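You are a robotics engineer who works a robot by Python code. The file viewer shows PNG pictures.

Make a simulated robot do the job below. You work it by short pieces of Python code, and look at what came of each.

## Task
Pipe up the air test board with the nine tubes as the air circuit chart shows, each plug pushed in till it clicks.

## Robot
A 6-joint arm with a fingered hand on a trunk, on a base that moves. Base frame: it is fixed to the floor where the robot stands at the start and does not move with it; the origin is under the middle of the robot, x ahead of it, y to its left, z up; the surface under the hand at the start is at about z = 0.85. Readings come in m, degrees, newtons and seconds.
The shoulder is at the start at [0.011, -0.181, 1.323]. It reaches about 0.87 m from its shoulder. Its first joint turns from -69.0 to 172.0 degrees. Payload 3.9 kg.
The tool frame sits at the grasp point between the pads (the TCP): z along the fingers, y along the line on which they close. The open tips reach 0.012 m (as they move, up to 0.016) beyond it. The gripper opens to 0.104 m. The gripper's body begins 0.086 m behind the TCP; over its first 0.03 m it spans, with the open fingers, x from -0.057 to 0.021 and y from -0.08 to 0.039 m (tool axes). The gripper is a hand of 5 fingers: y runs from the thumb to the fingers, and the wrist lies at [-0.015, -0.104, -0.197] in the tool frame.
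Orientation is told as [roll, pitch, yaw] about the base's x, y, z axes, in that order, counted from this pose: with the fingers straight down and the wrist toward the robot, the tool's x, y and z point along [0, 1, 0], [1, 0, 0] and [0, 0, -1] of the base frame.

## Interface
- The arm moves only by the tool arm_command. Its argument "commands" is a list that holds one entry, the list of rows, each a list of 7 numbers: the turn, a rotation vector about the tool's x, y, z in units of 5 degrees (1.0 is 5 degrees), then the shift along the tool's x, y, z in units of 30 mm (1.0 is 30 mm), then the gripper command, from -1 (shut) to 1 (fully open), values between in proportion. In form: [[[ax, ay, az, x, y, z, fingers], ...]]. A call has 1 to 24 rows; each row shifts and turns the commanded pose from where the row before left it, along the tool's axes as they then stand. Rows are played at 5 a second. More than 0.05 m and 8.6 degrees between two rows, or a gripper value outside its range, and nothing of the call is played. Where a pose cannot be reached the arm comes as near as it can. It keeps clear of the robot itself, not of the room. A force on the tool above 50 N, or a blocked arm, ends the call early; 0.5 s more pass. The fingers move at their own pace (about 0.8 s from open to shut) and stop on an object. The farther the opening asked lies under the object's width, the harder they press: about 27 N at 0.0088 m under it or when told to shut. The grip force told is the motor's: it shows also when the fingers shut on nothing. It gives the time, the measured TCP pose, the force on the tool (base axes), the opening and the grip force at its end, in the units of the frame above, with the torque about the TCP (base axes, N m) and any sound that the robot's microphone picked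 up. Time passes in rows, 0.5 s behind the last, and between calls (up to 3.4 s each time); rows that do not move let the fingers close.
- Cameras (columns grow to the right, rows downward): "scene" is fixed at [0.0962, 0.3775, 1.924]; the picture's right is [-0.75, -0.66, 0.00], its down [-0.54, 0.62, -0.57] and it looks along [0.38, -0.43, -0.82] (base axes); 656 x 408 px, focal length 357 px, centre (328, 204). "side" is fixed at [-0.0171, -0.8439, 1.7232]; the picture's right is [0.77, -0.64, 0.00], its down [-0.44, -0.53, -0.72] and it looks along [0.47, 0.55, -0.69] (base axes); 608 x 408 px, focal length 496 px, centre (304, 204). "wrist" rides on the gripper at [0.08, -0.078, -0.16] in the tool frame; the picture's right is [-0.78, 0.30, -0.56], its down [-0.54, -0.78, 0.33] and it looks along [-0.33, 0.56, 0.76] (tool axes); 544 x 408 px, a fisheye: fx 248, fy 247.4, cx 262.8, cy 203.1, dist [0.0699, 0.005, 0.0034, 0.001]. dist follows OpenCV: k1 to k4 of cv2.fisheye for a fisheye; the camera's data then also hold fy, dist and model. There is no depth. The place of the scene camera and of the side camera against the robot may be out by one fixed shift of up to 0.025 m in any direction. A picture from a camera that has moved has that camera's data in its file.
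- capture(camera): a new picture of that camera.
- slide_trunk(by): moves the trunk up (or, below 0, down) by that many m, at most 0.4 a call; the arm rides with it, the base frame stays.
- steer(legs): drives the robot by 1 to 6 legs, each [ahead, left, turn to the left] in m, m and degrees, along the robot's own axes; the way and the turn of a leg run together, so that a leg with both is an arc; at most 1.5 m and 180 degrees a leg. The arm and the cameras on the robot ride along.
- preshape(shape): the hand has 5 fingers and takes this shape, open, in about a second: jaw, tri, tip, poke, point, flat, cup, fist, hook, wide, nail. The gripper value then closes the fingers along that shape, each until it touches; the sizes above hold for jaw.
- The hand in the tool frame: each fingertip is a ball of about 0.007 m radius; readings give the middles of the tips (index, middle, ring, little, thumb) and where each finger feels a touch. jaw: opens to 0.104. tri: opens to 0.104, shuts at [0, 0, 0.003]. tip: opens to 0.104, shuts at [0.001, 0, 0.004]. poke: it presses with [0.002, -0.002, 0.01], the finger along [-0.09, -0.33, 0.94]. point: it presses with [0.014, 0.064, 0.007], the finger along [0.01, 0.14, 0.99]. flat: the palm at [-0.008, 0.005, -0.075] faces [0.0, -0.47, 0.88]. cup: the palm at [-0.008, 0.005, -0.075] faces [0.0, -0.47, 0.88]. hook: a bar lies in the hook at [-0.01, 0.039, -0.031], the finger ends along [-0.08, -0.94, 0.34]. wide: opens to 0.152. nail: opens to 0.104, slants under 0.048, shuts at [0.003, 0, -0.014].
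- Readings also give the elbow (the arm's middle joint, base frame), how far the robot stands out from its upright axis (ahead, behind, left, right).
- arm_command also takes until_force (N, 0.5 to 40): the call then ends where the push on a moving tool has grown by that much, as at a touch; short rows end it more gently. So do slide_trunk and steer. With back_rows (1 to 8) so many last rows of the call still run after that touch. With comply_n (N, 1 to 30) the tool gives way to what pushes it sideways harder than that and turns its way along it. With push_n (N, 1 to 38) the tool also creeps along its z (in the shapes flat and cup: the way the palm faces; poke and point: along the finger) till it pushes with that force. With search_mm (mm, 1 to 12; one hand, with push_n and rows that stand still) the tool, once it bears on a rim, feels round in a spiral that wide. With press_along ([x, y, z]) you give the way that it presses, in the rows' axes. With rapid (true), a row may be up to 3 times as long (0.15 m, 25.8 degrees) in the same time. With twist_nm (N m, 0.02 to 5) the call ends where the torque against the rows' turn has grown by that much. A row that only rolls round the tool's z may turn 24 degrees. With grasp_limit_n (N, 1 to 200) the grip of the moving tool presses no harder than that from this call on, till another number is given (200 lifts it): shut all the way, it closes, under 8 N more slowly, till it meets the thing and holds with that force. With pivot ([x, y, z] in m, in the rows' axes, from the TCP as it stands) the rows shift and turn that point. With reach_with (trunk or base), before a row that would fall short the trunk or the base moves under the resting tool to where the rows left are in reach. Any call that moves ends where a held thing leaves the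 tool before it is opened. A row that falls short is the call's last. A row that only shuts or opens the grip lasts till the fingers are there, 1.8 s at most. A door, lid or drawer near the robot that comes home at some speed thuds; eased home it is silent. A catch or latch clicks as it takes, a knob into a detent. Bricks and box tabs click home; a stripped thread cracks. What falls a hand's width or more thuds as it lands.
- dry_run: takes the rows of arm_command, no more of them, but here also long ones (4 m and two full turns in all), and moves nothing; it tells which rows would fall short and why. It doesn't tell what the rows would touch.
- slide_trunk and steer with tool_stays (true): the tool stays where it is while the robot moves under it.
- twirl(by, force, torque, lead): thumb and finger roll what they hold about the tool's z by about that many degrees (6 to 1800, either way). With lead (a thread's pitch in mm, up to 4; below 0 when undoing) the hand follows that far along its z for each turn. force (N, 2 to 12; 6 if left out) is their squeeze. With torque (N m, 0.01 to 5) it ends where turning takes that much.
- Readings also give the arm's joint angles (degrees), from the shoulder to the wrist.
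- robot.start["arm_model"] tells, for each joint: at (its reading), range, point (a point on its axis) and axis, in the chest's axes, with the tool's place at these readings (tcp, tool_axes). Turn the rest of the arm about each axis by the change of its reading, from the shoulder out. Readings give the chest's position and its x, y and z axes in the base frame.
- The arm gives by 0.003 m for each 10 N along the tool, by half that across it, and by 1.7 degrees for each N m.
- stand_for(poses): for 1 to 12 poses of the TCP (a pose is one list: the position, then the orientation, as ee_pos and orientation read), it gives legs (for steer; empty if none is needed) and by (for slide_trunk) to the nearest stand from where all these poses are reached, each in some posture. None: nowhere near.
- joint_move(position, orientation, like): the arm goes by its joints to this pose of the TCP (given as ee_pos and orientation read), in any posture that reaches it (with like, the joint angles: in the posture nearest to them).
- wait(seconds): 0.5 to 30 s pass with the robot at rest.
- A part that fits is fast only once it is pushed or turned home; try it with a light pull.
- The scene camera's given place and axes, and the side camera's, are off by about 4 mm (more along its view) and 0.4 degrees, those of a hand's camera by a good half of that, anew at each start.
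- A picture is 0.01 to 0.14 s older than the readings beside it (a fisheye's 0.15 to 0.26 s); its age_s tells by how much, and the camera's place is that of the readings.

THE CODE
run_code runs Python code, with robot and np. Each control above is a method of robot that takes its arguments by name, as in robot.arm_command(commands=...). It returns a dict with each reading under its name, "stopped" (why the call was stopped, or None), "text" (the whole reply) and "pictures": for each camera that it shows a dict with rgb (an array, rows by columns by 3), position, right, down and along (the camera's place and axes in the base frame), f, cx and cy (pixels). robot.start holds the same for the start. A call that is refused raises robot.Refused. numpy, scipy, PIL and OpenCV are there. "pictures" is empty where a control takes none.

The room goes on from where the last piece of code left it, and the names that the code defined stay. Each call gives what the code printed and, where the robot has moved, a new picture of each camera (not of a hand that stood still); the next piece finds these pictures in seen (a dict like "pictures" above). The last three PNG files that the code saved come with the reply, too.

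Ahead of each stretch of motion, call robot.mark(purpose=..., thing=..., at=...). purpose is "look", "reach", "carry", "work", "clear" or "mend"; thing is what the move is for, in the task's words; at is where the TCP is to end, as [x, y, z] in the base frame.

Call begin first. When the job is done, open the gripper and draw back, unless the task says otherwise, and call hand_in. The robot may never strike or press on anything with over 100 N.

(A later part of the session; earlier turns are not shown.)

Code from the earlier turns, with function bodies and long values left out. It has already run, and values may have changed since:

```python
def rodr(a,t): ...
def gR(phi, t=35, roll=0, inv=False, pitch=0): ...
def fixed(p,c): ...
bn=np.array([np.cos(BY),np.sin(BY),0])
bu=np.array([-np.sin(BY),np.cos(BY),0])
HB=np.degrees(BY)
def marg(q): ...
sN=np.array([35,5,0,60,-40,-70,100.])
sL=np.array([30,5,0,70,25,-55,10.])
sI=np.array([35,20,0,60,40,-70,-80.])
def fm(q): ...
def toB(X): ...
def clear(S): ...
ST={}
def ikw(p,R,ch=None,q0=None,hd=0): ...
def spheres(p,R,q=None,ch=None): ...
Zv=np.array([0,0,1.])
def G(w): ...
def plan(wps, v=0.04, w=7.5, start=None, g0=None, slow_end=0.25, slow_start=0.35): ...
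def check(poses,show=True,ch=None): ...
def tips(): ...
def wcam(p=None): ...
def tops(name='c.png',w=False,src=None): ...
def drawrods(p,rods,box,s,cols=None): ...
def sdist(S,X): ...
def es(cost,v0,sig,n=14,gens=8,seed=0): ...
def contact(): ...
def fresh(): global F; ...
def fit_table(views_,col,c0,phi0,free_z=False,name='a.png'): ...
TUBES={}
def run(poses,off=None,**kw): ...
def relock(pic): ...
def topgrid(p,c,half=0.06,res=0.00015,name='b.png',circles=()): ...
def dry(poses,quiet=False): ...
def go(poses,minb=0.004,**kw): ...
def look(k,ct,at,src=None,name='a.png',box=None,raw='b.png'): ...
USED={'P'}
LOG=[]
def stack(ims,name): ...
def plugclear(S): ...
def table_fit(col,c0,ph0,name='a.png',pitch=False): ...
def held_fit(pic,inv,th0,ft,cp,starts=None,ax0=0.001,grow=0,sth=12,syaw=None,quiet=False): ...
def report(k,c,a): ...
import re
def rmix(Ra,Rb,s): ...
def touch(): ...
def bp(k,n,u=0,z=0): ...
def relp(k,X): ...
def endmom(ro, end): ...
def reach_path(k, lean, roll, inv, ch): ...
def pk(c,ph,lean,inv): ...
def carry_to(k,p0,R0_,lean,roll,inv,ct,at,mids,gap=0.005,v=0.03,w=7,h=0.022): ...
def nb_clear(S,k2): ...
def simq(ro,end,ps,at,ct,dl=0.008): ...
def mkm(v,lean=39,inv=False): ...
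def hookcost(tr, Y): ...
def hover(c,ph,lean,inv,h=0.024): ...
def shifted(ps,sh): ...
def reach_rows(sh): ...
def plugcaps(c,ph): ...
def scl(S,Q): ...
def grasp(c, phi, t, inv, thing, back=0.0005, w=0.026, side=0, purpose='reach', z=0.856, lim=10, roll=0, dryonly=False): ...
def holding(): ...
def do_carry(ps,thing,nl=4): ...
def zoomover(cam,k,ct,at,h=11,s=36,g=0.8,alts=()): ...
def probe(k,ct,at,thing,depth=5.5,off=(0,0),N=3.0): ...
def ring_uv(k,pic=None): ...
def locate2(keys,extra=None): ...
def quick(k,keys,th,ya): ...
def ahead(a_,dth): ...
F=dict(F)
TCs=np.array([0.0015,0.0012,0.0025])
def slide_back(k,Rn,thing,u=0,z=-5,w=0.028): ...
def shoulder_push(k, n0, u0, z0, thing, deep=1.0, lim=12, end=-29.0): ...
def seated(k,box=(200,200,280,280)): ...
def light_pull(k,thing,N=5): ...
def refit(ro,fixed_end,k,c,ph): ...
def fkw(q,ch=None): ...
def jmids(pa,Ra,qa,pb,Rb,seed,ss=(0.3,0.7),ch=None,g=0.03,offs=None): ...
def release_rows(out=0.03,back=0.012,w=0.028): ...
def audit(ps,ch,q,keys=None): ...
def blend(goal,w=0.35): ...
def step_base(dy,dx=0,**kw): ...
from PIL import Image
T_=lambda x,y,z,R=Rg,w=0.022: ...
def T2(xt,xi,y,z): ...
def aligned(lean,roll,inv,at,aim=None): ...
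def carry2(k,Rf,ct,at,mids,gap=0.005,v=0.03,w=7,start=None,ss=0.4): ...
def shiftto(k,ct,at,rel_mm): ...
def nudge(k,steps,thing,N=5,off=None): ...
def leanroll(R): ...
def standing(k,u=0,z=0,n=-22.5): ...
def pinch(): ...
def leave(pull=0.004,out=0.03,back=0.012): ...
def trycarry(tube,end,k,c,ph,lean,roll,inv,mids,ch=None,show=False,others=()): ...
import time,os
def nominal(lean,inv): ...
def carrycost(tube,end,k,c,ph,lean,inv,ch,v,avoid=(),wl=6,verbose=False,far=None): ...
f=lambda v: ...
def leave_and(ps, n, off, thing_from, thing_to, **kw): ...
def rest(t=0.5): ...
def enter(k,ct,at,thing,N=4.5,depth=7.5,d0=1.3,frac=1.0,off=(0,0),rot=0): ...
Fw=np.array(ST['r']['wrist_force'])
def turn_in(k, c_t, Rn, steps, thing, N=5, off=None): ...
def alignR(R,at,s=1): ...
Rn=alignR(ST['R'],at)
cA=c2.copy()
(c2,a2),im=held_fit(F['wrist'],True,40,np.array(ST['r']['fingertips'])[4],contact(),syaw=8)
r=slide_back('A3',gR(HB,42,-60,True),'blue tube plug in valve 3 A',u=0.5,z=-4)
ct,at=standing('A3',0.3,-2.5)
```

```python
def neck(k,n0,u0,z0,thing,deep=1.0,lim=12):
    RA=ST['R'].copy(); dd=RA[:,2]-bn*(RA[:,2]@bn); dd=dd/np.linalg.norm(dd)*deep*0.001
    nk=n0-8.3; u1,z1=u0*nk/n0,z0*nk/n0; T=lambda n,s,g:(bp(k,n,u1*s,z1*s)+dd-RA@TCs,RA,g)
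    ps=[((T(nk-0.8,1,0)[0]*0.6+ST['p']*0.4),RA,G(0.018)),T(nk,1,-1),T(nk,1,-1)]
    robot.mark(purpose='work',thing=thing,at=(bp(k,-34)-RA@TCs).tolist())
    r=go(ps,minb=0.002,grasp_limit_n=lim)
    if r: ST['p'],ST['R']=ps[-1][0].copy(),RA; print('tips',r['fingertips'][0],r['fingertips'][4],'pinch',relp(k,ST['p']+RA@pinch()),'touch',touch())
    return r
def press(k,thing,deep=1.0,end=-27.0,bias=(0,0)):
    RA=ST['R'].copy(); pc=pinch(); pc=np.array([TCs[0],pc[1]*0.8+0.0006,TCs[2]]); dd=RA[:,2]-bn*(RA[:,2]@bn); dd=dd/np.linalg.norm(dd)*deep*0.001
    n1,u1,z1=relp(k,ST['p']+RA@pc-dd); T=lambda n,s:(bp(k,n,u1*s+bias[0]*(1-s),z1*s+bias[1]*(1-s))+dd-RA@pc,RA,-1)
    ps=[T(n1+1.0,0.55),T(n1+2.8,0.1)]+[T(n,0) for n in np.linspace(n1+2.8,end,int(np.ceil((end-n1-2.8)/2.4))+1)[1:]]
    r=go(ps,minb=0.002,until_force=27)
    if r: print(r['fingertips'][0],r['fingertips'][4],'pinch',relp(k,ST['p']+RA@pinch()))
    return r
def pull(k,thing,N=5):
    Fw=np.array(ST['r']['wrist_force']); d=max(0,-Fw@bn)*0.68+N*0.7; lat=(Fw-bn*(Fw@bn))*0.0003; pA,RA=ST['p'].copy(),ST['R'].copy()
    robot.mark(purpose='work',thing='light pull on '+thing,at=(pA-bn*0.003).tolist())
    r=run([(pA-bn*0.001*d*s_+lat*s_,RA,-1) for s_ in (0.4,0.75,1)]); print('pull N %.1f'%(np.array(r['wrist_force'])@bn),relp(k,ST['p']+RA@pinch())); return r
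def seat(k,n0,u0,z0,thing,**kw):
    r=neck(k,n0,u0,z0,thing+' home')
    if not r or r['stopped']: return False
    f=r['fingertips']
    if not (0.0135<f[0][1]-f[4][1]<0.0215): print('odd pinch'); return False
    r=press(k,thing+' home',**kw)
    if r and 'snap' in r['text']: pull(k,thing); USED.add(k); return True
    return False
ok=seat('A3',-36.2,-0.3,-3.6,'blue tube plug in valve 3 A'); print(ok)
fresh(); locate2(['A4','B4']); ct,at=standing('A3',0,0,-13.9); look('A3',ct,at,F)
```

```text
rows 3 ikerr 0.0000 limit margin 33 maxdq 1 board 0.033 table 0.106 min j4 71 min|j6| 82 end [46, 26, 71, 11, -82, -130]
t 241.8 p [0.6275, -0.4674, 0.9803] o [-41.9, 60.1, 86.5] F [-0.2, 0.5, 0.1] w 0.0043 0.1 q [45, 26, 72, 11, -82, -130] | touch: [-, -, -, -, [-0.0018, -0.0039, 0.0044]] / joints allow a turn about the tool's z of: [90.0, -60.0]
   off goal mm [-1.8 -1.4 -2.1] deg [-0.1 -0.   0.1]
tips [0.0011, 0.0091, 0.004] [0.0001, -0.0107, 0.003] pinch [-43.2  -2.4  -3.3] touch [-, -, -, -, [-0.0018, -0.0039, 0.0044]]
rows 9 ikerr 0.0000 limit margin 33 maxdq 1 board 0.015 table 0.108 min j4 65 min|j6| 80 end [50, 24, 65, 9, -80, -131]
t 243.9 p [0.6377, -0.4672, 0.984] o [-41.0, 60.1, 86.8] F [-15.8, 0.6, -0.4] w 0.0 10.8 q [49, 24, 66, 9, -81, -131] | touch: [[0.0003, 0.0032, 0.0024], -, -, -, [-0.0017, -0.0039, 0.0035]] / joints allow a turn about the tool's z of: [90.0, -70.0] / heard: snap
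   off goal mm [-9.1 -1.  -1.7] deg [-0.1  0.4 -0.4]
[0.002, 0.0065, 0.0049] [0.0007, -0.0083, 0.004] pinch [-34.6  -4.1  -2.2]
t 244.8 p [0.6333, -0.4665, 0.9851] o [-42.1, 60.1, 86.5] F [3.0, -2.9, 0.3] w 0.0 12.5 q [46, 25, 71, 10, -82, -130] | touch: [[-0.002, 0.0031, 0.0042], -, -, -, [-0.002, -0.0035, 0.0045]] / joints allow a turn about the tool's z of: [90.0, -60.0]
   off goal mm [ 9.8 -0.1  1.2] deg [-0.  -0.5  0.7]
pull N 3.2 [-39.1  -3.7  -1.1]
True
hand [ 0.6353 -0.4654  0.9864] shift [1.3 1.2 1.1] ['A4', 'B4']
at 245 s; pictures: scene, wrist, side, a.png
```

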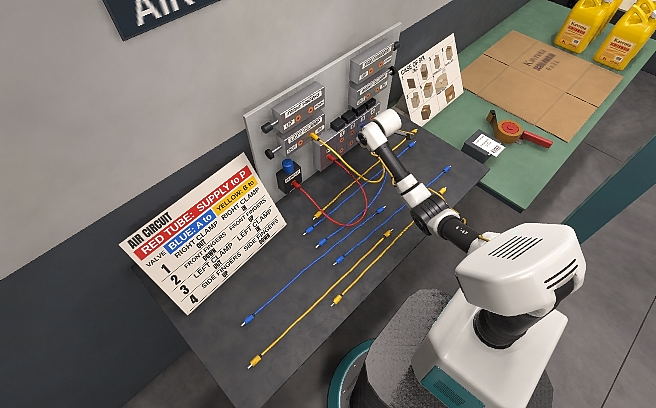

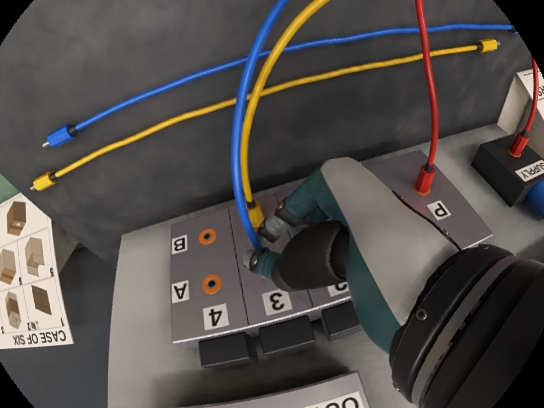

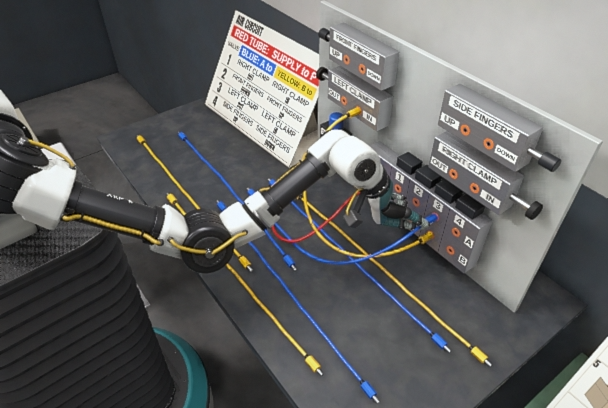

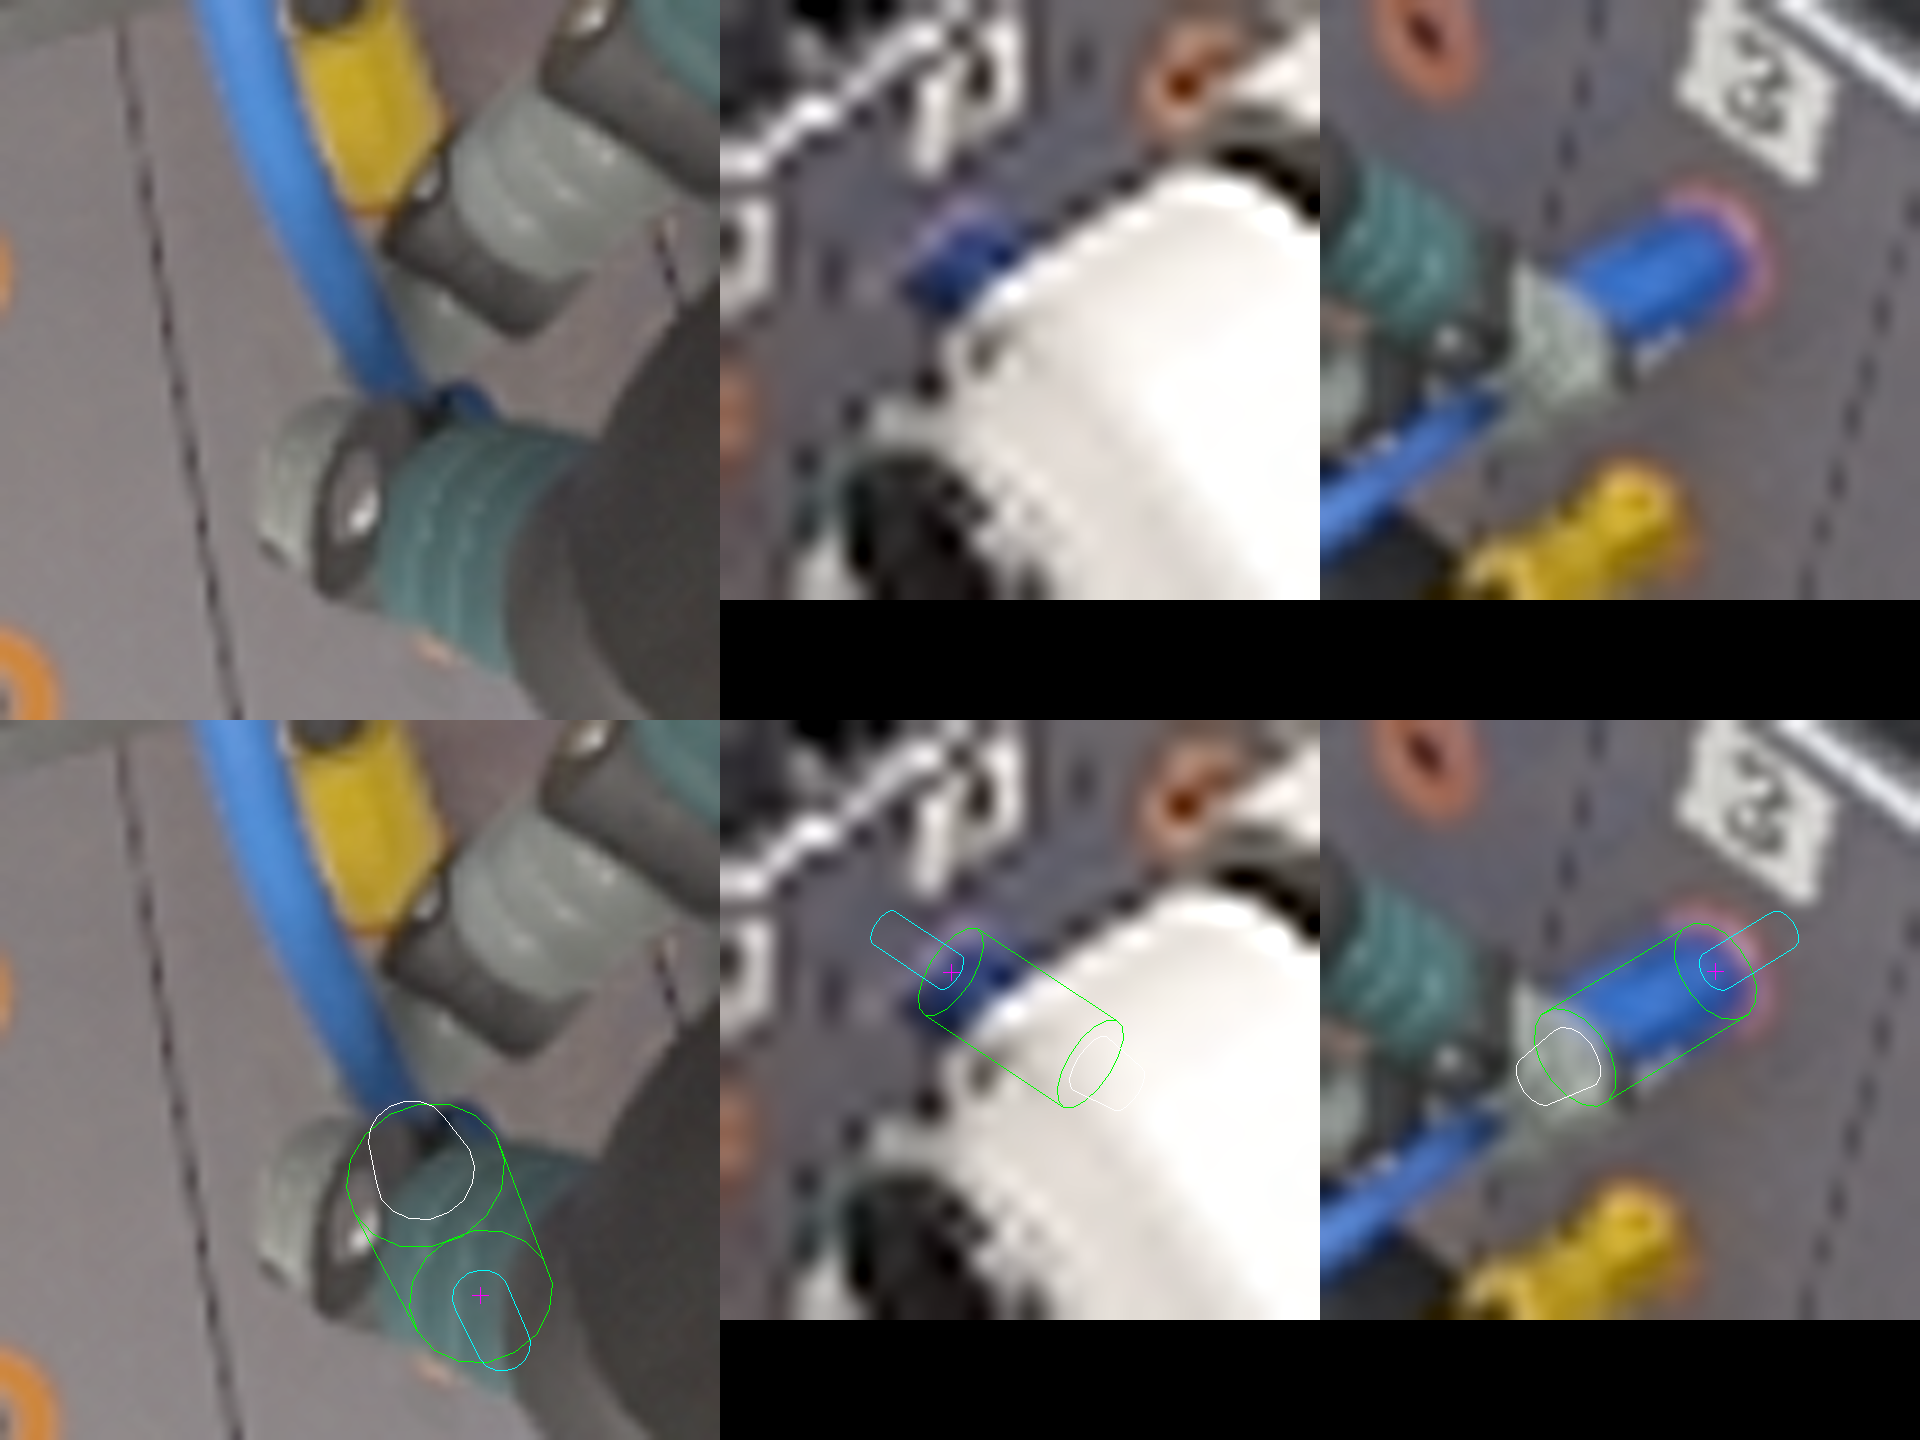

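```python
tops('c.png',src=F)
cL,phL=fit_table([fixed(F['scene'],'scene')],'b',(0.496,-0.04),84,name='b.png')
ro=TUBES['B2'].copy(); ro=refit(ro,1,'A3',cL,phL); 
ims=[drawrods(fixed(F['scene'],'scene'),[TUBES['R'].X,TUBES['Y2'].X,ro.X],(270,110,450,290),5),drawrods(fixed(F['side'],'side'),[TUBES['R'].X,TUBES['Y2'].X,ro.X],(220,100,460,280),5)]
Image.fromarray(np.hstack(ims)).save('a.png')
```

```text
plug [ 0.5015 -0.0496  0.8588] heading 81.6 [ 5.5 -9.6 -2.4]
at 245 s; pictures: c.png, b.png
```

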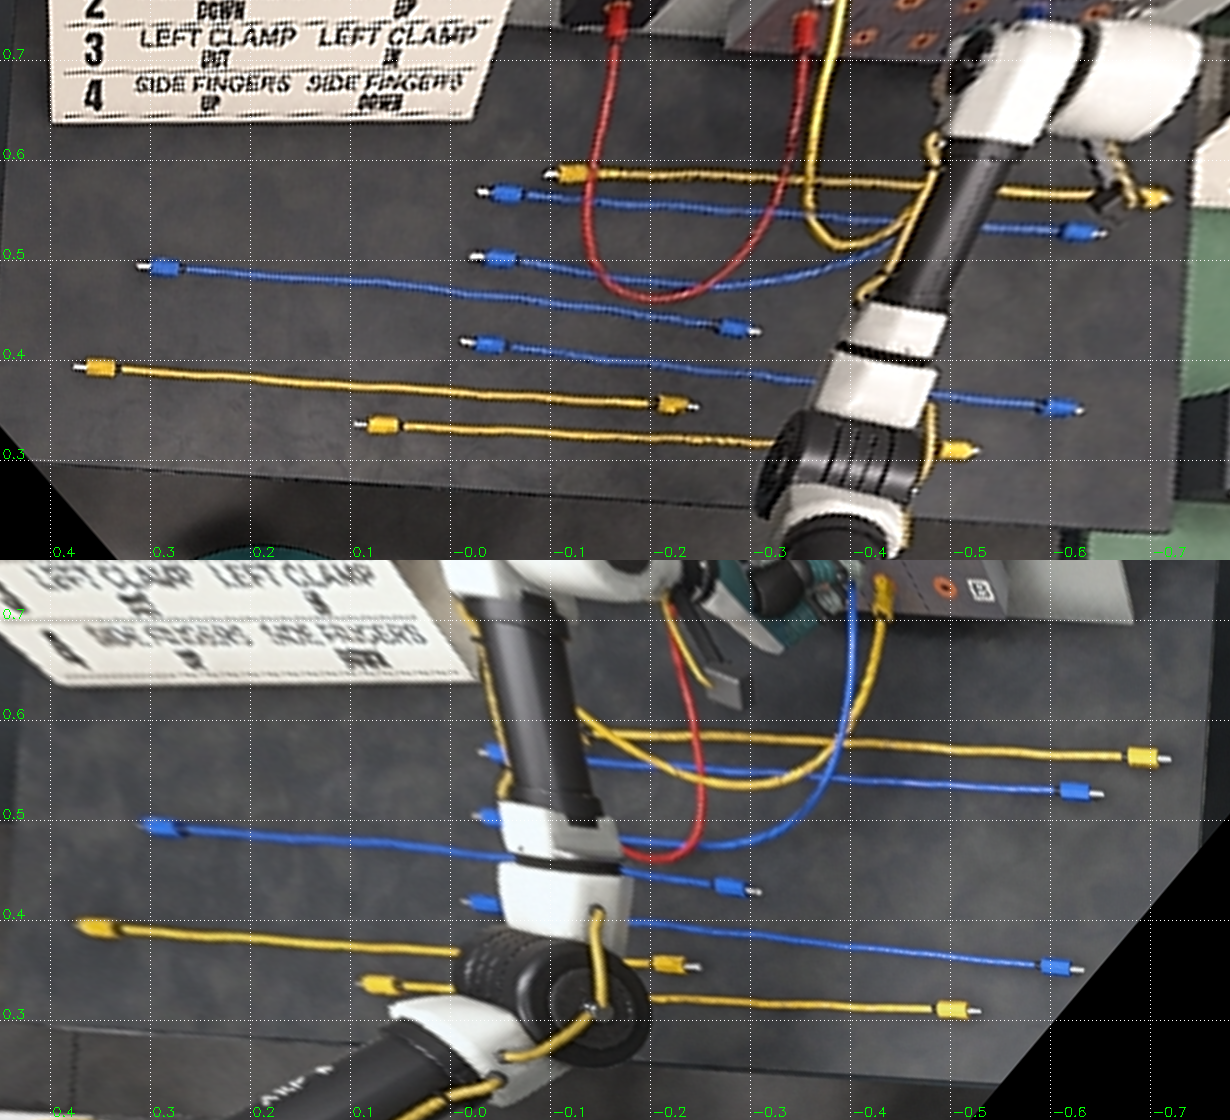

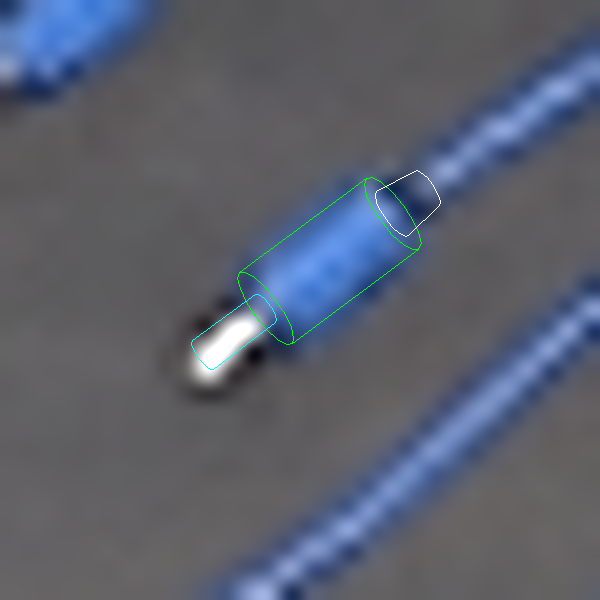

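```python
TUBES['B2']=ro
def portscan(tube_ro,end,k,rolls,leans,inv,chys,keys=None):
    ro=tube_ro.copy(); M=endmom(ro,end)*1000; print('moment about u %.0f about z %.0f'%(M@bu,M[2]))
    for chy in chys:
        ch=ST['ch'].copy(); ch[1]=chy
        for lean in leans:
            row=[]
            for roll in rolls:
                p,R,q,e=reach_path(k,lean,roll,inv,ch); S=spheres(p,R,q,ch); sg=-1 if inv else 1
                L=np.hypot(M@R[:,1]/19,M@np.cross(bn,R[:,1])/30)
                tb=min([sdist(S,t.X) for k_,t in TUBES.items() if len(t.fix)==4 and (keys is None or k_ in keys)] or [1])
                row.append('%4d:%s'%(roll,'   --   ' if e>0.002 else 'L%.1f b%d p%d t%d j2 %d j4 %d m%d'%(L,clear(S)[0]*1000,plugclear(S)*1000,tb*1000,q[1],q[3],marg(q))))
            print('ch %.2f lean %d'%(chy,lean),' | '.join(row))
print({k:len(t.fix) for k,t in TUBES.items()})
p0,R0_=pk(cL,phL,39,False); ct_,at_=nominal(39,False)
ps_=carry_to('LO',p0,R0_,39,25,False,ct_,at_,mkm([0.44,-0.06,0.89,95,0, 0.44,-0.10,1.0,50,10, 0.55,-0.15,1.1,5,25],39,False))
r2=TUBES['B2'].copy(); r2.fix={}; r2.hold(1,bp('A3',-13.9),bn); TUBES['B2']=r2
roLO,tr,Ms=simq(TUBES['B2'],0,ps_,at_,ct_)
portscan(roLO,0,'LO',(-100,-80,-60,-30,0,15,30,45),(32,39),False,(0.063,0.115,0.16),keys=('R','Y2'))
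```

```text
{'R': 4, 'Y1': 0, 'B1': 0, 'Y2': 4, 'B2': 4, 'B3': 0, 'B4': 0, 'Y3': 0, 'Y4': 0}
moment about u -36 about z 12
ch 0.06 lean 32 -100:L1.3 b22 p53 t-5 j2 -5 j4 43 m17 |  -80:L1.5 b22 p47 t52 j2 -10 j4 46 m12 |  -60:L1.7 b22 p40 t45 j2 -15 j4 50 m7 |  -30:L2.0 b22 p27 t32 j2 -17 j4 58 m5 |    0:L2.0 b22 p14 t19 j2 -13 j4 66 m9 |   15:L1.8 b22 p9 t13 j2 -9 j4 70 m10 |   30:L1.6 b22 p0 t2 j2 -3 j4 74 m4 |   45:L1.5 b22 p-7 t-8 j2 2 j4 78 m1
ch 0.06 lean 39 -100:L1.3 b24 p52 t-8 j2 -3 j4 53 m18 |  -80:L1.5 b24 p46 t49 j2 -9 j4 55 m13 |  -60:L1.7 b24 p39 t44 j2 -14 j4 58 m8 |  -30:L2.0 b24 p26 t31 j2 -17 j4 64 m5 |    0:L2.0 b24 p13 t19 j2 -14 j4 72 m8 |   15:L1.8 b24 p9 t12 j2 -10 j4 76 m12 |   30:L1.6 b24 p0 t1 j2 -5 j4 80 m8 |   45:L1.5 b24 p-3 t-6 j2 1 j4 84 m4
ch 0.12 lean 32 -100:L1.3 b22 p53 t-4 j2 0 j4 45 m22 |  -80:L1.5 b22 p47 t52 j2 -5 j4 50 m17 |  -60:L1.7 b22 p40 t45 j2 -9 j4 55 m13 |  -30:L2.0 b22 p27 t32 j2 -11 j4 61 m11 |    0:L2.0 b22 p14 t19 j2 -7 j4 68 m15 |   15:L1.8 b22 p9 t13 j2 -2 j4 71 m10 |   30:L1.6 b22 p0 t2 j2 3 j4 73 m5 |   45:L1.5 b22 p-7 t-8 j2 9 j4 76 m2
ch 0.12 lean 39 -100:L1.3 b24 p52 t-7 j2 1 j4 55 m22 |  -80:L1.5 b24 p46 t49 j2 -4 j4 58 m18 |  -60:L1.7 b24 p39 t44 j2 -8 j4 61 m14 |  -30:L2.0 b24 p26 t31 j2 -11 j4 68 m11 |    0:L2.0 b24 p13 t19 j2 -7 j4 74 m15 |   15:L1.8 b24 p9 t12 j2 -3 j4 77 m14 |   30:L1.6 b24 p0 t1 j2 2 j4 80 m8 |   45:L1.5 b24 p-3 t-6 j2 8 j4 82 m5
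ch 0.16 lean 32 -100:L1.3 b22 p53 t-4 j2 4 j4 46 m25 |  -80:L1.5 b22 p47 t52 j2 0 j4 52 m22 |  -60:L1.7 b22 p40 t45 j2 -5 j4 57 m17 |  -30:L2.0 b22 p27 t32 j2 -6 j4 63 m16 |    0:L2.0 b22 p14 t19 j2 -1 j4 68 m18 |   15:L1.8 b22 p9 t13 j2 3 j4 70 m11 |   30:L1.6 b22 p0 t2 j2 8 j4 71 m6 |   45:L1.5 b22 p-7 t-8 j2 15 j4 72 m4
ch 0.16 lean 39 -100:L1.3 b24 p52 t-5 j2 6 j4 54 m25 |  -80:L1.5 b24 p46 t49 j2 0 j4 59 m23 |  -60:L1.7 b24 p39 t44 j2 -3 j4 63 m19 |  -30:L2.0 b24 p26 t31 j2 -6 j4 69 m16 |    0:L2.0 b24 p13 t19 j2 -1 j4 74 m21 |   15:L1.8 b24 p9 t12 j2 2 j4 76 m15 |   30:L1.6 b24 p0 t1 j2 8 j4 78 m9 |   45:L1.5 b24 p-3 t-6 j2 14 j4 79 m7
at 245 s; pictures: none, as the robot has not moved
```

```python
for i,q_ in enumerate(LOG):
    f=q_['fingertips']; m=re.search(r'touch: (.*)',q_['text'])
    if q_['finger_force']>1: print(i,q_['clock'],'z %.3f'%q_['ee_pos'][2],'F',q_['wrist_force'],'w',q_['grip_width'],'ff',q_['finger_force'],f[0],f[4],'stop' if q_['stopped'] else '')
portscan(roLO,0,'LO',(30,45,60,75),(39,45,52),True,(0.063,0.16),keys=('R','Y2'))
for chy in (0.063,0.16,0.25):
    ch=ST['ch'].copy(); ch[1]=chy
    for sd in (sI,sL,sN):
        p,R=pk(cL,phL,45,True); q,e=ikw(p,R,ch,sd); print(chy,round(e,4),fm(q),np.round(clear(spheres(p,R,q,ch)),3))
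```

```text
1 82.3 z 0.863 F [0.3, -0.3, 0.7] w 0.0144 ff 3.2 [0.0013, 0.0102, 0.0022] [0.0001, -0.0098, 0.0019] 
2 85.7 z 0.864 F [0.5, 0.4, 1.0] w 0.0069 ff 6.5 [0.0016, 0.0087, 0.0031] [0.0002, -0.0097, 0.0035] 
4 91.4 z 0.862 F [-0.6, -0.7, 1.6] w 0.0192 ff 16.4 [0.0005, 0.0123, 0.0014] [0.0012, -0.0138, 0.0021] 
5 92.8 z 0.890 F [0.3, 0.5, -0.4] w 0.0002 ff 9.7 [0.0012, 0.0077, 0.0044] [-0.0001, -0.0061, 0.0025] stop
7 95.9 z 0.861 F [0.2, -1.4, 4.4] w 0.0097 ff 9.3 [0.0014, 0.0109, 0.0044] [0.0011, -0.0139, 0.0033] 
8 97.1 z 0.885 F [0.1, 0.9, -0.9] w 0.0096 ff 4.4 [0.001, 0.012, 0.0044] [0.0013, -0.0141, 0.0034] 
9 99.6 z 0.950 F [0.3, -0.9, 0.5] w 0.0084 ff 4.2 [0.001, 0.012, 0.0044] [0.0003, -0.0132, 0.0026] 
10 101.9 z 0.954 F [0.6, -0.1, 0.2] w 0.0071 ff 9.6 [0.0019, 0.0039, 0.002] [0.002, -0.0059, 0.0014] stop
12 110.8 z 0.860 F [-1.0, 1.0, 4.1] w 0.0176 ff 9.9 [0.0011, 0.0125, 0.0022] [0.0022, -0.0134, 0.0027] 
13 113.5 z 0.948 F [-0.2, 0.4, 0.3] w 0.0166 ff 4.8 [0.0008, 0.0126, 0.003] [0.0011, -0.0128, 0.0019] 
14 115.5 z 0.943 F [-0.5, 0.5, 0.6] w 0.017 ff 5.4 [0.0007, 0.0124, 0.0031] [0.0021, -0.0136, 0.003] stop
15 117.9 z 0.953 F [-1.5, -0.5, -1.1] w 0.0128 ff 9.8 [0.0007, 0.0118, 0.0037] [0.0028, -0.0126, 0.0023] stop
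16 119.6 z 0.956 F [3.5, -2.5, 4.5] w 0.012 ff 16.0 [0.002, 0.0072, 0.0021] [0.0001, -0.0123, 0.0015] stop
18 126.0 z 0.949 F [-10.0, 0.3, -1.3] w 0.0036 ff 12.0 [0.0011, 0.0087, 0.0041] [-0.0018, -0.0074, 0.0024] 
19 127.3 z 0.949 F [-12.6, 0.1, -1.6] w 0.0038 ff 11.8 [0.0011, 0.0087, 0.0041] [-0.0013, -0.0065, 0.0015] 
20 128.3 z 0.950 F [1.9, -0.6, -1.3] w 0.0035 ff 11.6 [0.0011, 0.0087, 0.0041] [-0.0005, -0.0071, 0.0023] 
24 136.8 z 0.862 F [-1.4, -1.1, 8.4] w 0.0089 ff 9.9 [0.0006, 0.0106, 0.0039] [0.0018, -0.0138, 0.0034] 
25 138.0 z 0.881 F [0.2, 0.7, 0.4] w 0.0083 ff 3.8 [0.0013, 0.0105, 0.0037] [0.0008, -0.0149, 0.003] 
26 144.0 z 1.111 F [-0.5, -0.2, -0.4] w 0.0094 ff 4.1 [0.0007, 0.0118, 0.0034] [0.0004, -0.0137, 0.0032] 
27 150.1 z 1.110 F [-0.8, 0.4, 0.0] w 0.0093 ff 8.1 [0.0005, 0.0098, 0.0038] [-0.0015, -0.0106, 0.002] stop
28 159.2 z 1.107 F [0.0, 0.4, -0.6] w 0.01 ff 4.7 [0.0015, 0.0119, 0.004] [-0.0001, -0.0129, 0.0028] 
29 164.9 z 1.105 F [-1.5, 0.3, -0.5] w 0.0088 ff 4.3 [0.0015, 0.0119, 0.004] [-0.0013, -0.0134, 0.003] stop
30 167.3 z 1.109 F [-0.2, 1.1, -1.1] w 0.0086 ff 9.7 [0.0015, 0.0119, 0.004] [-0.0003, -0.0113, 0.0019] stop
31 168.9 z 1.108 F [-4.9, 0.3, -0.1] w 0.0078 ff 10.0 [0.0023, 0.0125, 0.0042] [-0.0004, -0.0108, 0.0015] stop
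32 170.3 z 1.113 F [-5.1, -0.8, -2.5] w 0.0076 ff 10.0 [0.0019, 0.0123, 0.0046] [0.0004, -0.0109, 0.003] 
34 175.6 z 1.111 F [-11.5, 0.9, -3.7] w 0.0012 ff 12.0 [0.0009, 0.0079, 0.0056] [-0.0016, -0.0093, 0.0028] 
35 176.7 z 1.111 F [4.0, -2.1, -2.2] w 0.0 ff 12.1 [0.0011, 0.0071, 0.0046] [-0.0002, -0.0094, 0.0036] 
39 188.3 z 0.869 F [4.8, -2.1, 14.9] w 0.009 ff 16.1 [0.0116, 0.0065, 0.0036] [-0.0075, -0.0085, 0.0005] 
43 197.6 z 0.862 F [-1.5, -0.7, 2.4] w 0.0161 ff 7.5 [0.0012, 0.0105, 0.0034] [-0.0017, -0.0153, 0.0026] stop
44 199.1 z 0.884 F [0.3, -1.1, 0.3] w 0.0141 ff 10.0 [0.0012, 0.0105, 0.0034] [-0.0017, -0.0153, 0.0026] 
45 202.6 z 0.930 F [-2.1, 0.8, -1.0] w 0.014 ff 10.3 [0.0012, 0.0105, 0.0034] [-0.002, -0.0148, 0.0017] 
46 204.8 z 0.928 F [-1.1, 0.0, 0.8] w 0.0129 ff 9.8 [0.0023, 0.0092, 0.0041] [-0.002, -0.0148, 0.0017] stop
47 206.5 z 0.931 F [-2.0, -0.6, 0.5] w 0.0126 ff 9.7 [0.0015, 0.0089, 0.003] [-0.002, -0.0148, 0.0017] stop
48 208.2 z 0.930 F [-3.0, -0.3, 0.6] w 0.0134 ff 10.5 [0.0012, 0.0092, 0.0031] [-0.002, -0.0148, 0.0017] stop
50 213.7 z 0.930 F [-19.1, 2.3, -0.9] w 0.0001 ff 12.0 [0.0024, 0.0037, 0.0039] [0.0009, -0.0124, 0.0031] 
51 215.0 z 0.930 F [-13.1, 0.0, -1.3] w 0.0001 ff 12.3 [0.0024, 0.0037, 0.0039] [0.0009, -0.0124, 0.0031] 
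52 215.7 z 0.929 F [0.7, -2.0, -0.4] w 0.0001 ff 12.2 [0.0024, 0.0037, 0.0039] [0.0013, -0.0122, 0.0034] 
56 223.4 z 0.862 F [1.2, -0.6, 3.4] w 0.01 ff 9.4 [0.0007, 0.0116, 0.0038] [0.0006, -0.0129, 0.0028] 
57 228.2 z 0.985 F [0.8, -0.4, 0.7] w 0.0085 ff 4.2 [0.0007, 0.0116, 0.0038] [0.0006, -0.0129, 0.0028] 
58 228.8 z 0.985 F [0.0, 0.5, -0.4] w 0.0085 ff 4.3 [0.0011, 0.0123, 0.005] [-0.0009, -0.0128, 0.0027] 
59 235.4 z 0.985 F [-3.3, 0.3, -2.2] w 0.0089 ff 9.7 [0.0014, 0.0128, 0.0045] [-0.0005, -0.0115, 0.0009] stop
60 235.9 z 0.985 F [-1.6, 0.7, -2.5] w 0.0089 ff 10.1 [0.0014, 0.0128, 0.0045] [-0.0005, -0.0115, 0.0009] 
61 237.6 z 0.986 F [-1.3, -0.2, -0.2] w 0.0073 ff 10.3 [0.0012, 0.0119, 0.0052] [0.0014, -0.0129, 0.0029] stop
62 238.1 z 0.986 F [-1.3, 0.3, 0.7] w 0.0082 ff 7.2 [0.0007, 0.0127, 0.0045] [0.0006, -0.0128, 0.0031] 
66 243.9 z 0.984 F [-15.8, 0.6, -0.4] w 0.0 ff 10.8 [0.002, 0.0065, 0.0049] [0.0007, -0.0083, 0.004] 
67 244.8 z 0.985 F [3.0, -2.9, 0.3] w 0.0 ff 12.5 [0.002, 0.0065, 0.0049] [0.0007, -0.0083, 0.004] 
moment about u -36 about z 12
ch 0.06 lean 39   30:L1.6 b9 p0 t3 j2 25 j4 80 m36 |   45:L1.5 b8 p0 t-6 j2 29 j4 76 m45 |   60:L1.3 b8 p4 t-6 j2 30 j4 71 m49 |   75:L1.3 b8 p-5 t0 j2 29 j4 64 m32
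ch 0.06 lean 45   30:L1.6 b15 p1 t3 j2 26 j4 86 m42 |   45:L1.5 b15 p1 t-8 j2 29 j4 82 m52 |   60:L1.3 b15 p7 t-7 j2 31 j4 78 m49 |   75:L1.3 b15 p-2 t-2 j2 30 j4 71 m31
ch 0.06 lean 52   30:L1.6 b23 p3 t1 j2 27 j4 92 m50 |   45:L1.5 b22 p4 t-11 j2 30 j4 89 m53 |   60:L1.3 b22 p9 t-5 j2 31 j4 84 m50 |   75:L1.3 b22 p1 t-7 j2 30 j4 79 m30
ch 0.16 lean 39   30:L1.6 b9 p0 t3 j2 34 j4 62 m31 |   45:L1.5 b8 p0 t-6 j2 36 j4 54 m35 |   60:L1.3 b8 p4 t-6 j2 36 j4 45 m36 |   75:L1.3 b8 p-5 t0 j2 35 j4 33 m31
ch 0.16 lean 45   30:L1.6 b15 p1 t3 j2 36 j4 70 m38 |   45:L1.5 b15 p1 t-8 j2 37 j4 63 m43 |   60:L1.3 b15 p7 t-7 j2 38 j4 56 m40 |   75:L1.3 b15 p-2 t-2 j2 36 j4 49 m25
ch 0.16 lean 52   30:L1.6 b23 p3 t1 j2 37 j4 77 m47 |   45:L1.5 b22 p4 t-11 j2 39 j4 72 m52 |   60:L1.3 b22 p9 t-5 j2 39 j4 66 m36 |   75:L1.3 b22 p1 t-7 j2 38 j4 60 m21
0.063 0.1125 [47, 6, 60, 61, -115, -161] [0.064 0.009]
0.063 0.1125 [47, 6, 60, 61, -115, -161] [0.064 0.009]
0.063 0.2015 [46, 5, 66, 57, -115, 172] [0.064 0.009]
0.16 0.1223 [53, 15, 46, 59, -115, -172] [0.057 0.009]
0.16 0.1223 [53, 15, 46, 59, -115, -172] [0.057 0.009]
0.16 0.1545 [52, 14, 50, 57, -115, 172] [0.058 0.009]
0.25 0.1469 [57, 21, 36, 53, -115, -172] [0.064 0.009]
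0.25 0.1469 [57, 21, 36, 53, -115, -172] [0.064 0.009]
0.25 0.095 [74, 19, 2, 37, -115, 157] [0.053 0.009]
at 245 s; pictures: none, as the robot has not moved
```

```python
CAP=[32,48]
def carrycost(tube,end,k,c,ph,lean,inv,ch,v,avoid=(),wl=6,verbose=False,far=None,roll=None):
    if roll is None: roll=v[-1]; v=v[:-1]
    ct_,at_=nominal(lean,inv); p0,R0_=pk(c,ph,lean,inv)
    ps=carry_to(k,p0,R0_,lean,roll,inv,ct_,at_,mkm(v,lean,inv))
    q=ikw(p0,R0_,ch,sI if inv else sN)[0]; pen=0
    for n_,(p,R,g) in enumerate(ps[4::2]+ps[-1:]):
        q1,e=ikw(p,R,ch,q); S=spheres(p,R,q1,ch); b,t=clear(S)
        if e>0.003: return 50+e*100
        lim2=-3-9*np.clip((q1[0]-10)/20,0,1)
        pen+=(max(0,0.012-b)/0.004)**2+(max(0,0.012-t)/0.004)**2+(max(0,0.007-plugclear(S))/0.004)**2+(max(0,38-q1[3])/6)**2+(max(0,10-marg(q1))/4)**2+(max(0,lim2+4-q1[1])/3)**2+(max(0,np.abs(q1-q).max()-26)/8)**2*(n_>0)
        for k_ in TUBES:
            if k_!=tube and len(TUBES[k_].fix)==4: pen+=0.1*(max(0,-sdist(S,TUBES[k_].X))/0.01)**2
        q=q1
    ro,tr,Ms=simq(TUBES[tube],end,ps,at_,ct_,dl=0.012); L=np.hypot(Ms[:,0]/CAP[0],Ms[:,1]/CAP[1])
    P_=np.array([p for p,_,_ in ps]); ln=np.linalg.norm(np.diff(P_,axis=0),axis=1).sum()
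    hk=0
    for o in avoid:
        h=hookcost(tr,TUBES[o].X); hk+=(2+max(0,h-200)/15 if h>=200 else max(0,h-2)/10)
    cst=(np.maximum(0,L-0.8)**2).sum()+3*max(0,L[-1]-0.6)**2+wl*ln+0.04*len(ps)+pen+hk+(far(ro) if far else 0)
    if verbose: print('cost %.2f len %.2f pen %.2f hook %.2f'%(cst,ln,pen,hk),'L',L.round(1).tolist())
    return cst
chL=ST['ch'].copy(); chL[1]=0.118
t0=time.time()
v0=[0.42,-0.05,0.885,100,0, 0.45,-0.10,1.0,55,8, 0.56,-0.15,1.10,8,18]
f=lambda v:carrycost('B2',0,'LO',cL,phL,37,False,chL,v,avoid=('R',),roll=18)
b=es(f,v0,[0.02,0.02,0.012,10,6]*3,n=12,gens=8); print(b[0],b[1].round(3).tolist(),time.time()-t0)
vLO=b[1]; carrycost('B2',0,'LO',cL,phL,37,False,chL,vLO,avoid=('R',),verbose=True,roll=18)
ps_,ro_,tr_=trycarry('B2',0,'LO',cL,phL,37,18,False,vLO,ch=chL,show=True,others=('R','Y2'))
```

```text
4.860243636626301 [0.456, -0.022, 0.868, 104.921, 11.287, 0.464, -0.107, 0.975, 55.711, 3.692, 0.6, -0.16, 1.075, 11.348, 6.797] 25.237643480300903
cost 4.86 len 0.41 pen 0.02 hook 0.20 L [0.2, 0.3, 0.5, 0.5, 0.5, 0.6, 0.7, 0.8, 0.9, 0.9, 0.9, 1.0, 1.0, 1.0, 1.0, 1.0, 1.0, 1.1, 1.1, 1.1, 1.1, 1.1]
rows 22 err 0.0000 margin 10 maxdq 8 board 0.033 table 0.008 plugs 0.010 j2 -3 j4 79 end [59, -2, 79, -26, -104, 99] {'R': (-9, 2), 'Y2': (10, 18), 'B3': (15, 0)}
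  pivot [7, 15, 17, 24, 27, 29, 31, 32, 33, 33, 31] 30 other [4, 4, 4, -3, -5, -6, -7, -8, -10, -15, -22] -22 far end [ 0.66  -0.469  0.985 -3.696]
  cross R [(0.5, -0.26, 101)] hook 4
  cross Y2 [(0.49, -0.3, 17), (0.63, -0.47, 55)] hook 0
at 245 s; pictures: a.png
```

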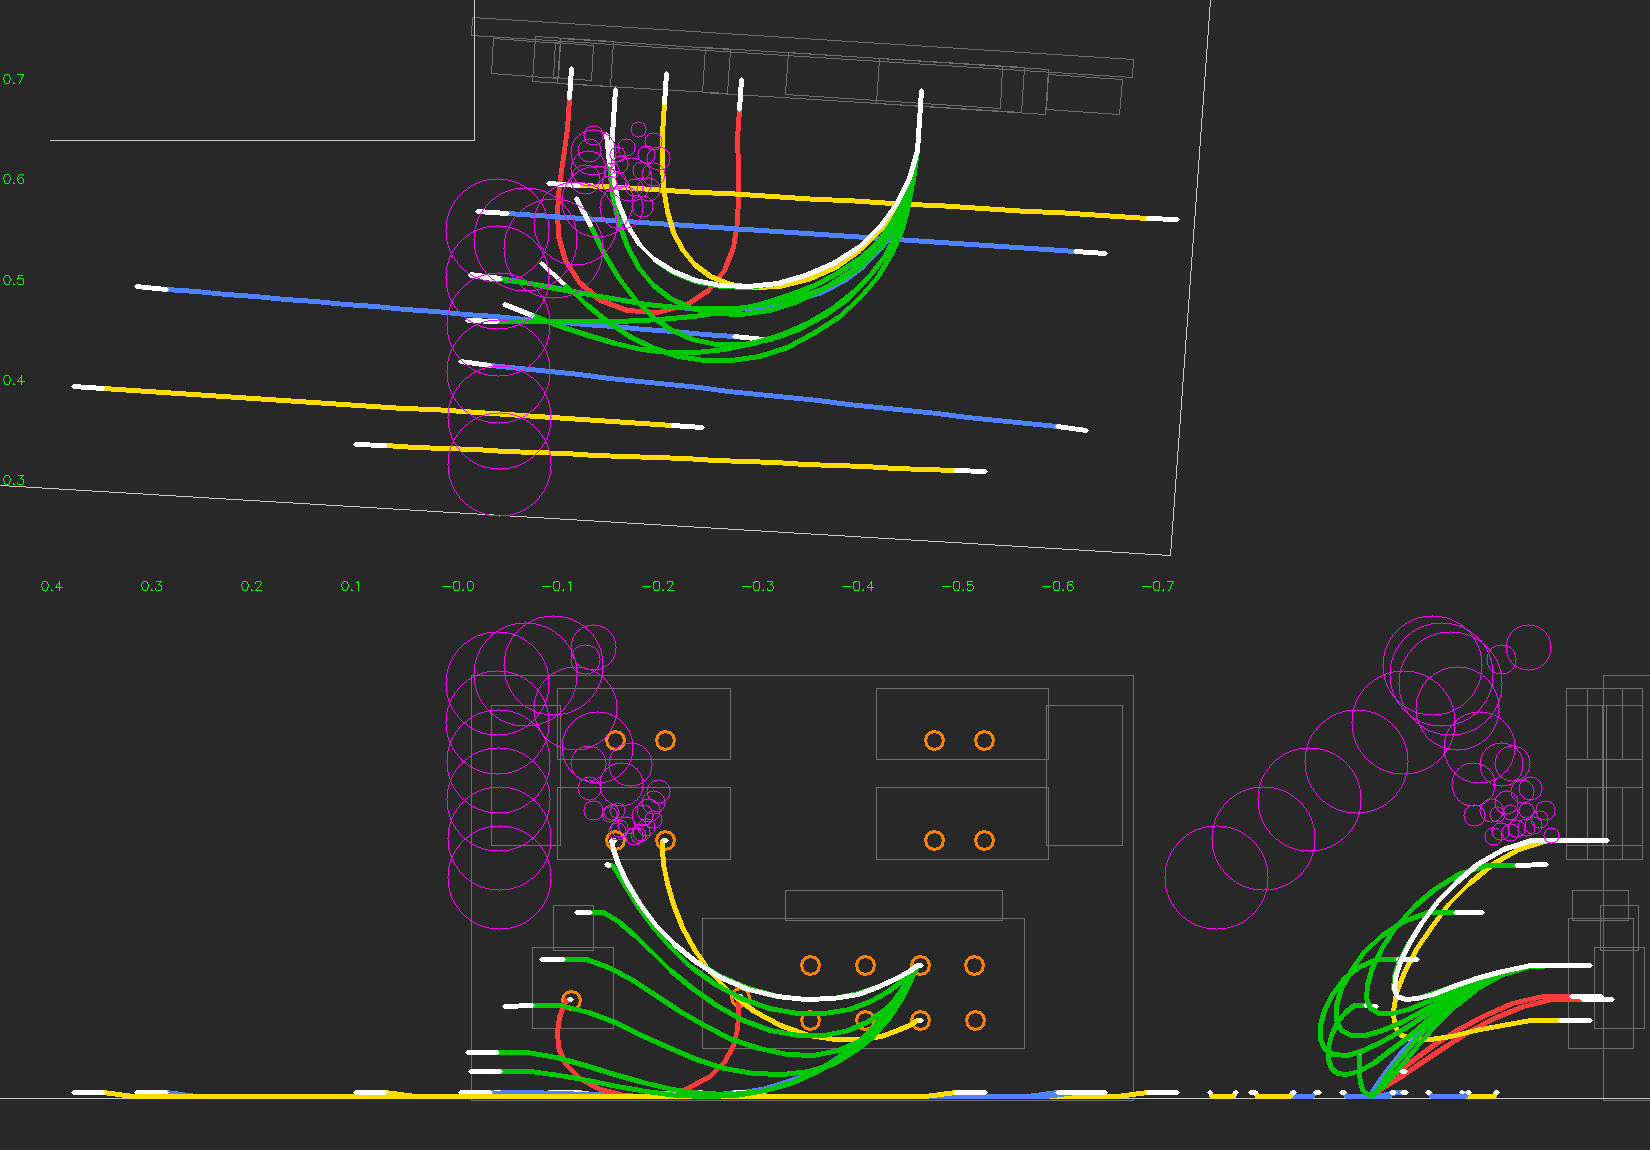

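```python
def transit(start,q0,pH,RH,seed,ch,ss,offs,g=0.028,v=0.045):
    m=jmids(start[0],start[1],q0,pH+Zv*0.03,RH,seed,ss=ss,ch=ch,g=g,offs=offs)
    return plan(m+[(pH+Zv*0.03,RH,G(g)),(pH,RH,G(g))],start=start,g0=G(g),v=v,w=8,slow_start=0.5)
rel_,off=leave(pull=0,out=0.035,back=0.02); rel_.append((rel_[-1][0]-bn*0.022+Zv*0.012,rel_[-1][1],G(0.028)))
q1=audit(rel_,ST['ch'],ST['q'])
dy=0.055; chL=ST['ch']+[0,dy,0]; st=(rel_[-1][0]+[0,dy,0],rel_[-1][1])
audit([(st[0],st[1],0)]*2,chL,q1)
pH,RH=hover(cL,phL,37,False)
for offs in ([(0,0,0),(0,0,0)],[(-0.04,0,0.04),(-0.04,0,0.03)],[(-0.08,0,0.05),(-0.07,0,0.05)]):
    ps=transit(st,q1,pH,RH,sL,chL,(0.3,0.7),offs); audit(ps,chL,q1); print(np.array([p for p,_,_ in ps[::4]]).round(3).tolist())
```

```text
rows 5 err 0.0000 margin 22 maxdq 7 board 0.027 table 0.110 plugs 0.013 j2 24 j4 70 end [40, 26, 88, 12, -93, -125] {'B2': (11, 0)}
rows 2 err 0.0000 margin 22 maxdq 0 board 0.073 table 0.112 plugs 0.078 j2 26 j4 88 end [40, 26, 88, 12, -93, -125] {}
rows 22 err 0.0000 margin 21 maxdq 8 board 0.072 table 0.010 plugs 0.058 j2 13 j4 89 end [9, 13, 116, 33, -75, 31] {'R': (-1, 21), 'Y2': (-19, 5)}
[[0.593, -0.367, 1.008], [0.578, -0.307, 0.969], [0.561, -0.243, 0.937], [0.542, -0.176, 0.916], [0.521, -0.111, 0.91], [0.503, -0.056, 0.9]]
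rows 22 err 0.0000 margin 16 maxdq 9 board 0.077 table 0.010 plugs 0.078 j2 13 j4 91 end [9, 13, 116, 33, -75, 31] {'R': (-1, 21), 'Y2': (-11, 7)}
[[0.588, -0.367, 1.013], [0.551, -0.307, 0.995], [0.522, -0.243, 0.973], [0.504, -0.176, 0.947], [0.497, -0.111, 0.927], [0.501, -0.056, 0.901]]
rows 22 err 0.0000 margin 14 maxdq 10 board 0.082 table 0.010 plugs 0.082 j2 13 j4 92 end [9, 13, 116, 33, -75, 31] {'R': (-1, 21), 'Y2': (-6, 6)}
[[0.583, -0.367, 1.014], [0.525, -0.307, 1.003], [0.486, -0.243, 0.986], [0.473, -0.176, 0.963], [0.48, -0.111, 0.939], [0.5, -0.056, 0.901]]
at 245 s; pictures: none, as the robot has not moved
```

```python
def pathpen(ps,ch,q,margin=0.014,skip_end=3,skip_start=0,step=1):
    pen=0; n=len(ps); fixedk=[k for k in TUBES if len(TUBES[k].fix)>=2]
    for i in list(range(0,n-1,step))+[n-1]:
        p,R,g=ps[i]; q1,e=ikw(p,R,ch,q)
        if e>0.003: return 50+e*100
        S=spheres(p,R,q1,ch); b,t=clear(S); lim2=-3-9*np.clip((q1[0]-10)/20,0,1)
        pen+=(max(0,0.015-b)/0.004)**2+(max(0,0.009-t)/0.004)**2+(max(0,0.01-plugclear(S))/0.004)**2+(max(0,36-q1[3])/6)**2+(max(0,10-marg(q1))/4)**2+(max(0,lim2+4-q1[1])/3)**2+(max(0,np.abs(q1-q).max()-13*step)/5)**2*(i>0)
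        if skip_start<=i<n-skip_end: pen+=0.3*sum((max(0,margin-sdist(S,TUBES[k].X))/0.01)**2 for k in fixedk)
        q=q1
    return pen*step
def opt_transit(st,q1,pH,RH,seed,ch,v0,sig=0.03,gens=7,n=12,ss=None,**kw):
    m=len(v0)//3; ss=ss or {1:(0.5,),2:(0.3,0.7),3:(0.2,0.5,0.8)}[m]
    mk=lambda v:transit(st,q1,pH,RH,seed,ch,ss,np.reshape(v,(-1,3)))
    def cost(v):
        ps=mk(v); P_=np.array([st[0]]+[p for p,_,_ in ps]); return pathpen(ps,ch,q1,**kw)+6*np.linalg.norm(np.diff(P_,axis=0),axis=1).sum()+0.03*len(ps)
    b=es(cost,v0,[sig]*len(v0),n=n,gens=gens); print('cost %.2f'%b[0],b[1].round(3).tolist()); ps=mk(b[1]); audit(ps,ch,q1); print(np.array([p for p,_,_ in ps[::4]]).round(3).tolist()); return b[1],ss
t0=time.time()
vT,ssT=opt_transit(st,q1,pH,RH,sL,chL,[-0.10,0,0.06,-0.08,0,0.07]); print(time.time()-t0)
```

```text
cost 3.22 [-0.107, -0.003, 0.068, -0.079, -0.039, 0.035]
rows 22 err 0.0000 margin 14 maxdq 11 board 0.085 table 0.010 plugs 0.086 j2 13 j4 93 end [9, 13, 116, 33, -75, 31] {'R': (-1, 21), 'Y2': (15, 4)}
[[0.58, -0.367, 1.016], [0.508, -0.312, 1.012], [0.466, -0.259, 0.992], [0.461, -0.205, 0.956], [0.474, -0.133, 0.93], [0.499, -0.057, 0.901]]
10.121376037597656
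at 245 s; pictures: none, as the robot has not moved
```

```python
robot.mark(purpose='clear',thing='blue tube plug in valve 3 A',at=rel_[-1][0].tolist())
r=go(rel_,off=off)
if r and not r['stopped']:
    robot.mark(purpose='reach',thing='blue tube plug for LEFT CLAMP OUT',at=pH.tolist())
    r=step_base(dy)
    ps=transit((ST['p'],ST['R']),ST['q'],pH,RH,sL,ST['ch'],ssT,np.reshape(vT,(-1,3)))
    r=go(ps,grasp_limit_n=10)
    if r:
        rest(); fresh(); relock(F['wrist'])
        cL,phL=table_fit('b',cL,phL,name='a.png',pitch=True)
        topgrid(wcam(F['wrist']),cL,0.05,0.00012,name='b.png',circles=tips())
```

```text
rows 5 ikerr 0.0000 limit margin 22 maxdq 7 board 0.027 table 0.110 min j4 70 min|j6| 82 end [40, 26, 88, 12, -93, -125]
t 246.4 p [0.5944, -0.4352, 1.0157] o [-41.8, 60.0, 86.5] F [0.4, -0.4, 0.4] w 0.0279 0.0 q [40, 26, 88, 12, -94, -125] | joints allow a turn about the tool's z of: [90.0, -50.0]
   off goal mm [-1.  -2.7 -0.1] deg [ 0.2  0.2 -0.2]
t 248.0 p [0.5921, -0.3829, 1.0147] o [-41.9, 60.0, 86.4] F [-0.3, 0.2, -0.6] w 0.0279 0.1 q [40, 26, 88, 12, -93, -125] | 
base [-0.0001, 0.1196, -0.3] [-0.0165, 0.1175, 1.233]
rows 22 ikerr 0.0000 limit margin 15 maxdq 11 board 0.088 table 0.012 min j4 93 min|j6| 75 end [9, 12, 116, 33, -75, 30]
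t 253.0 p [0.5012, -0.0537, 0.8863] o [37.0, 0.1, -8.6] F [-0.6, 0.4, 0.2] w 0.0279 0.0 q [10, 11, 116, 32, -76, 30] | joints allow a turn about the tool's z of: [70.0, -120.0]
   off goal mm [ 0.1 -1.6  1. ] deg [ 0.   0.1 -0.2]
plug [ 0.5014 -0.0493  0.8588] heading 84.0 [-0.1  0.3  2.4]
refined [ 0.5012 -0.0491  0.8585] heading 83.6 [-0.2  0.1 -0.4 14.6  0.9 -0.3] cost 0.12
at 253 s; pictures: scene, wrist, side, a.png, b.png
```

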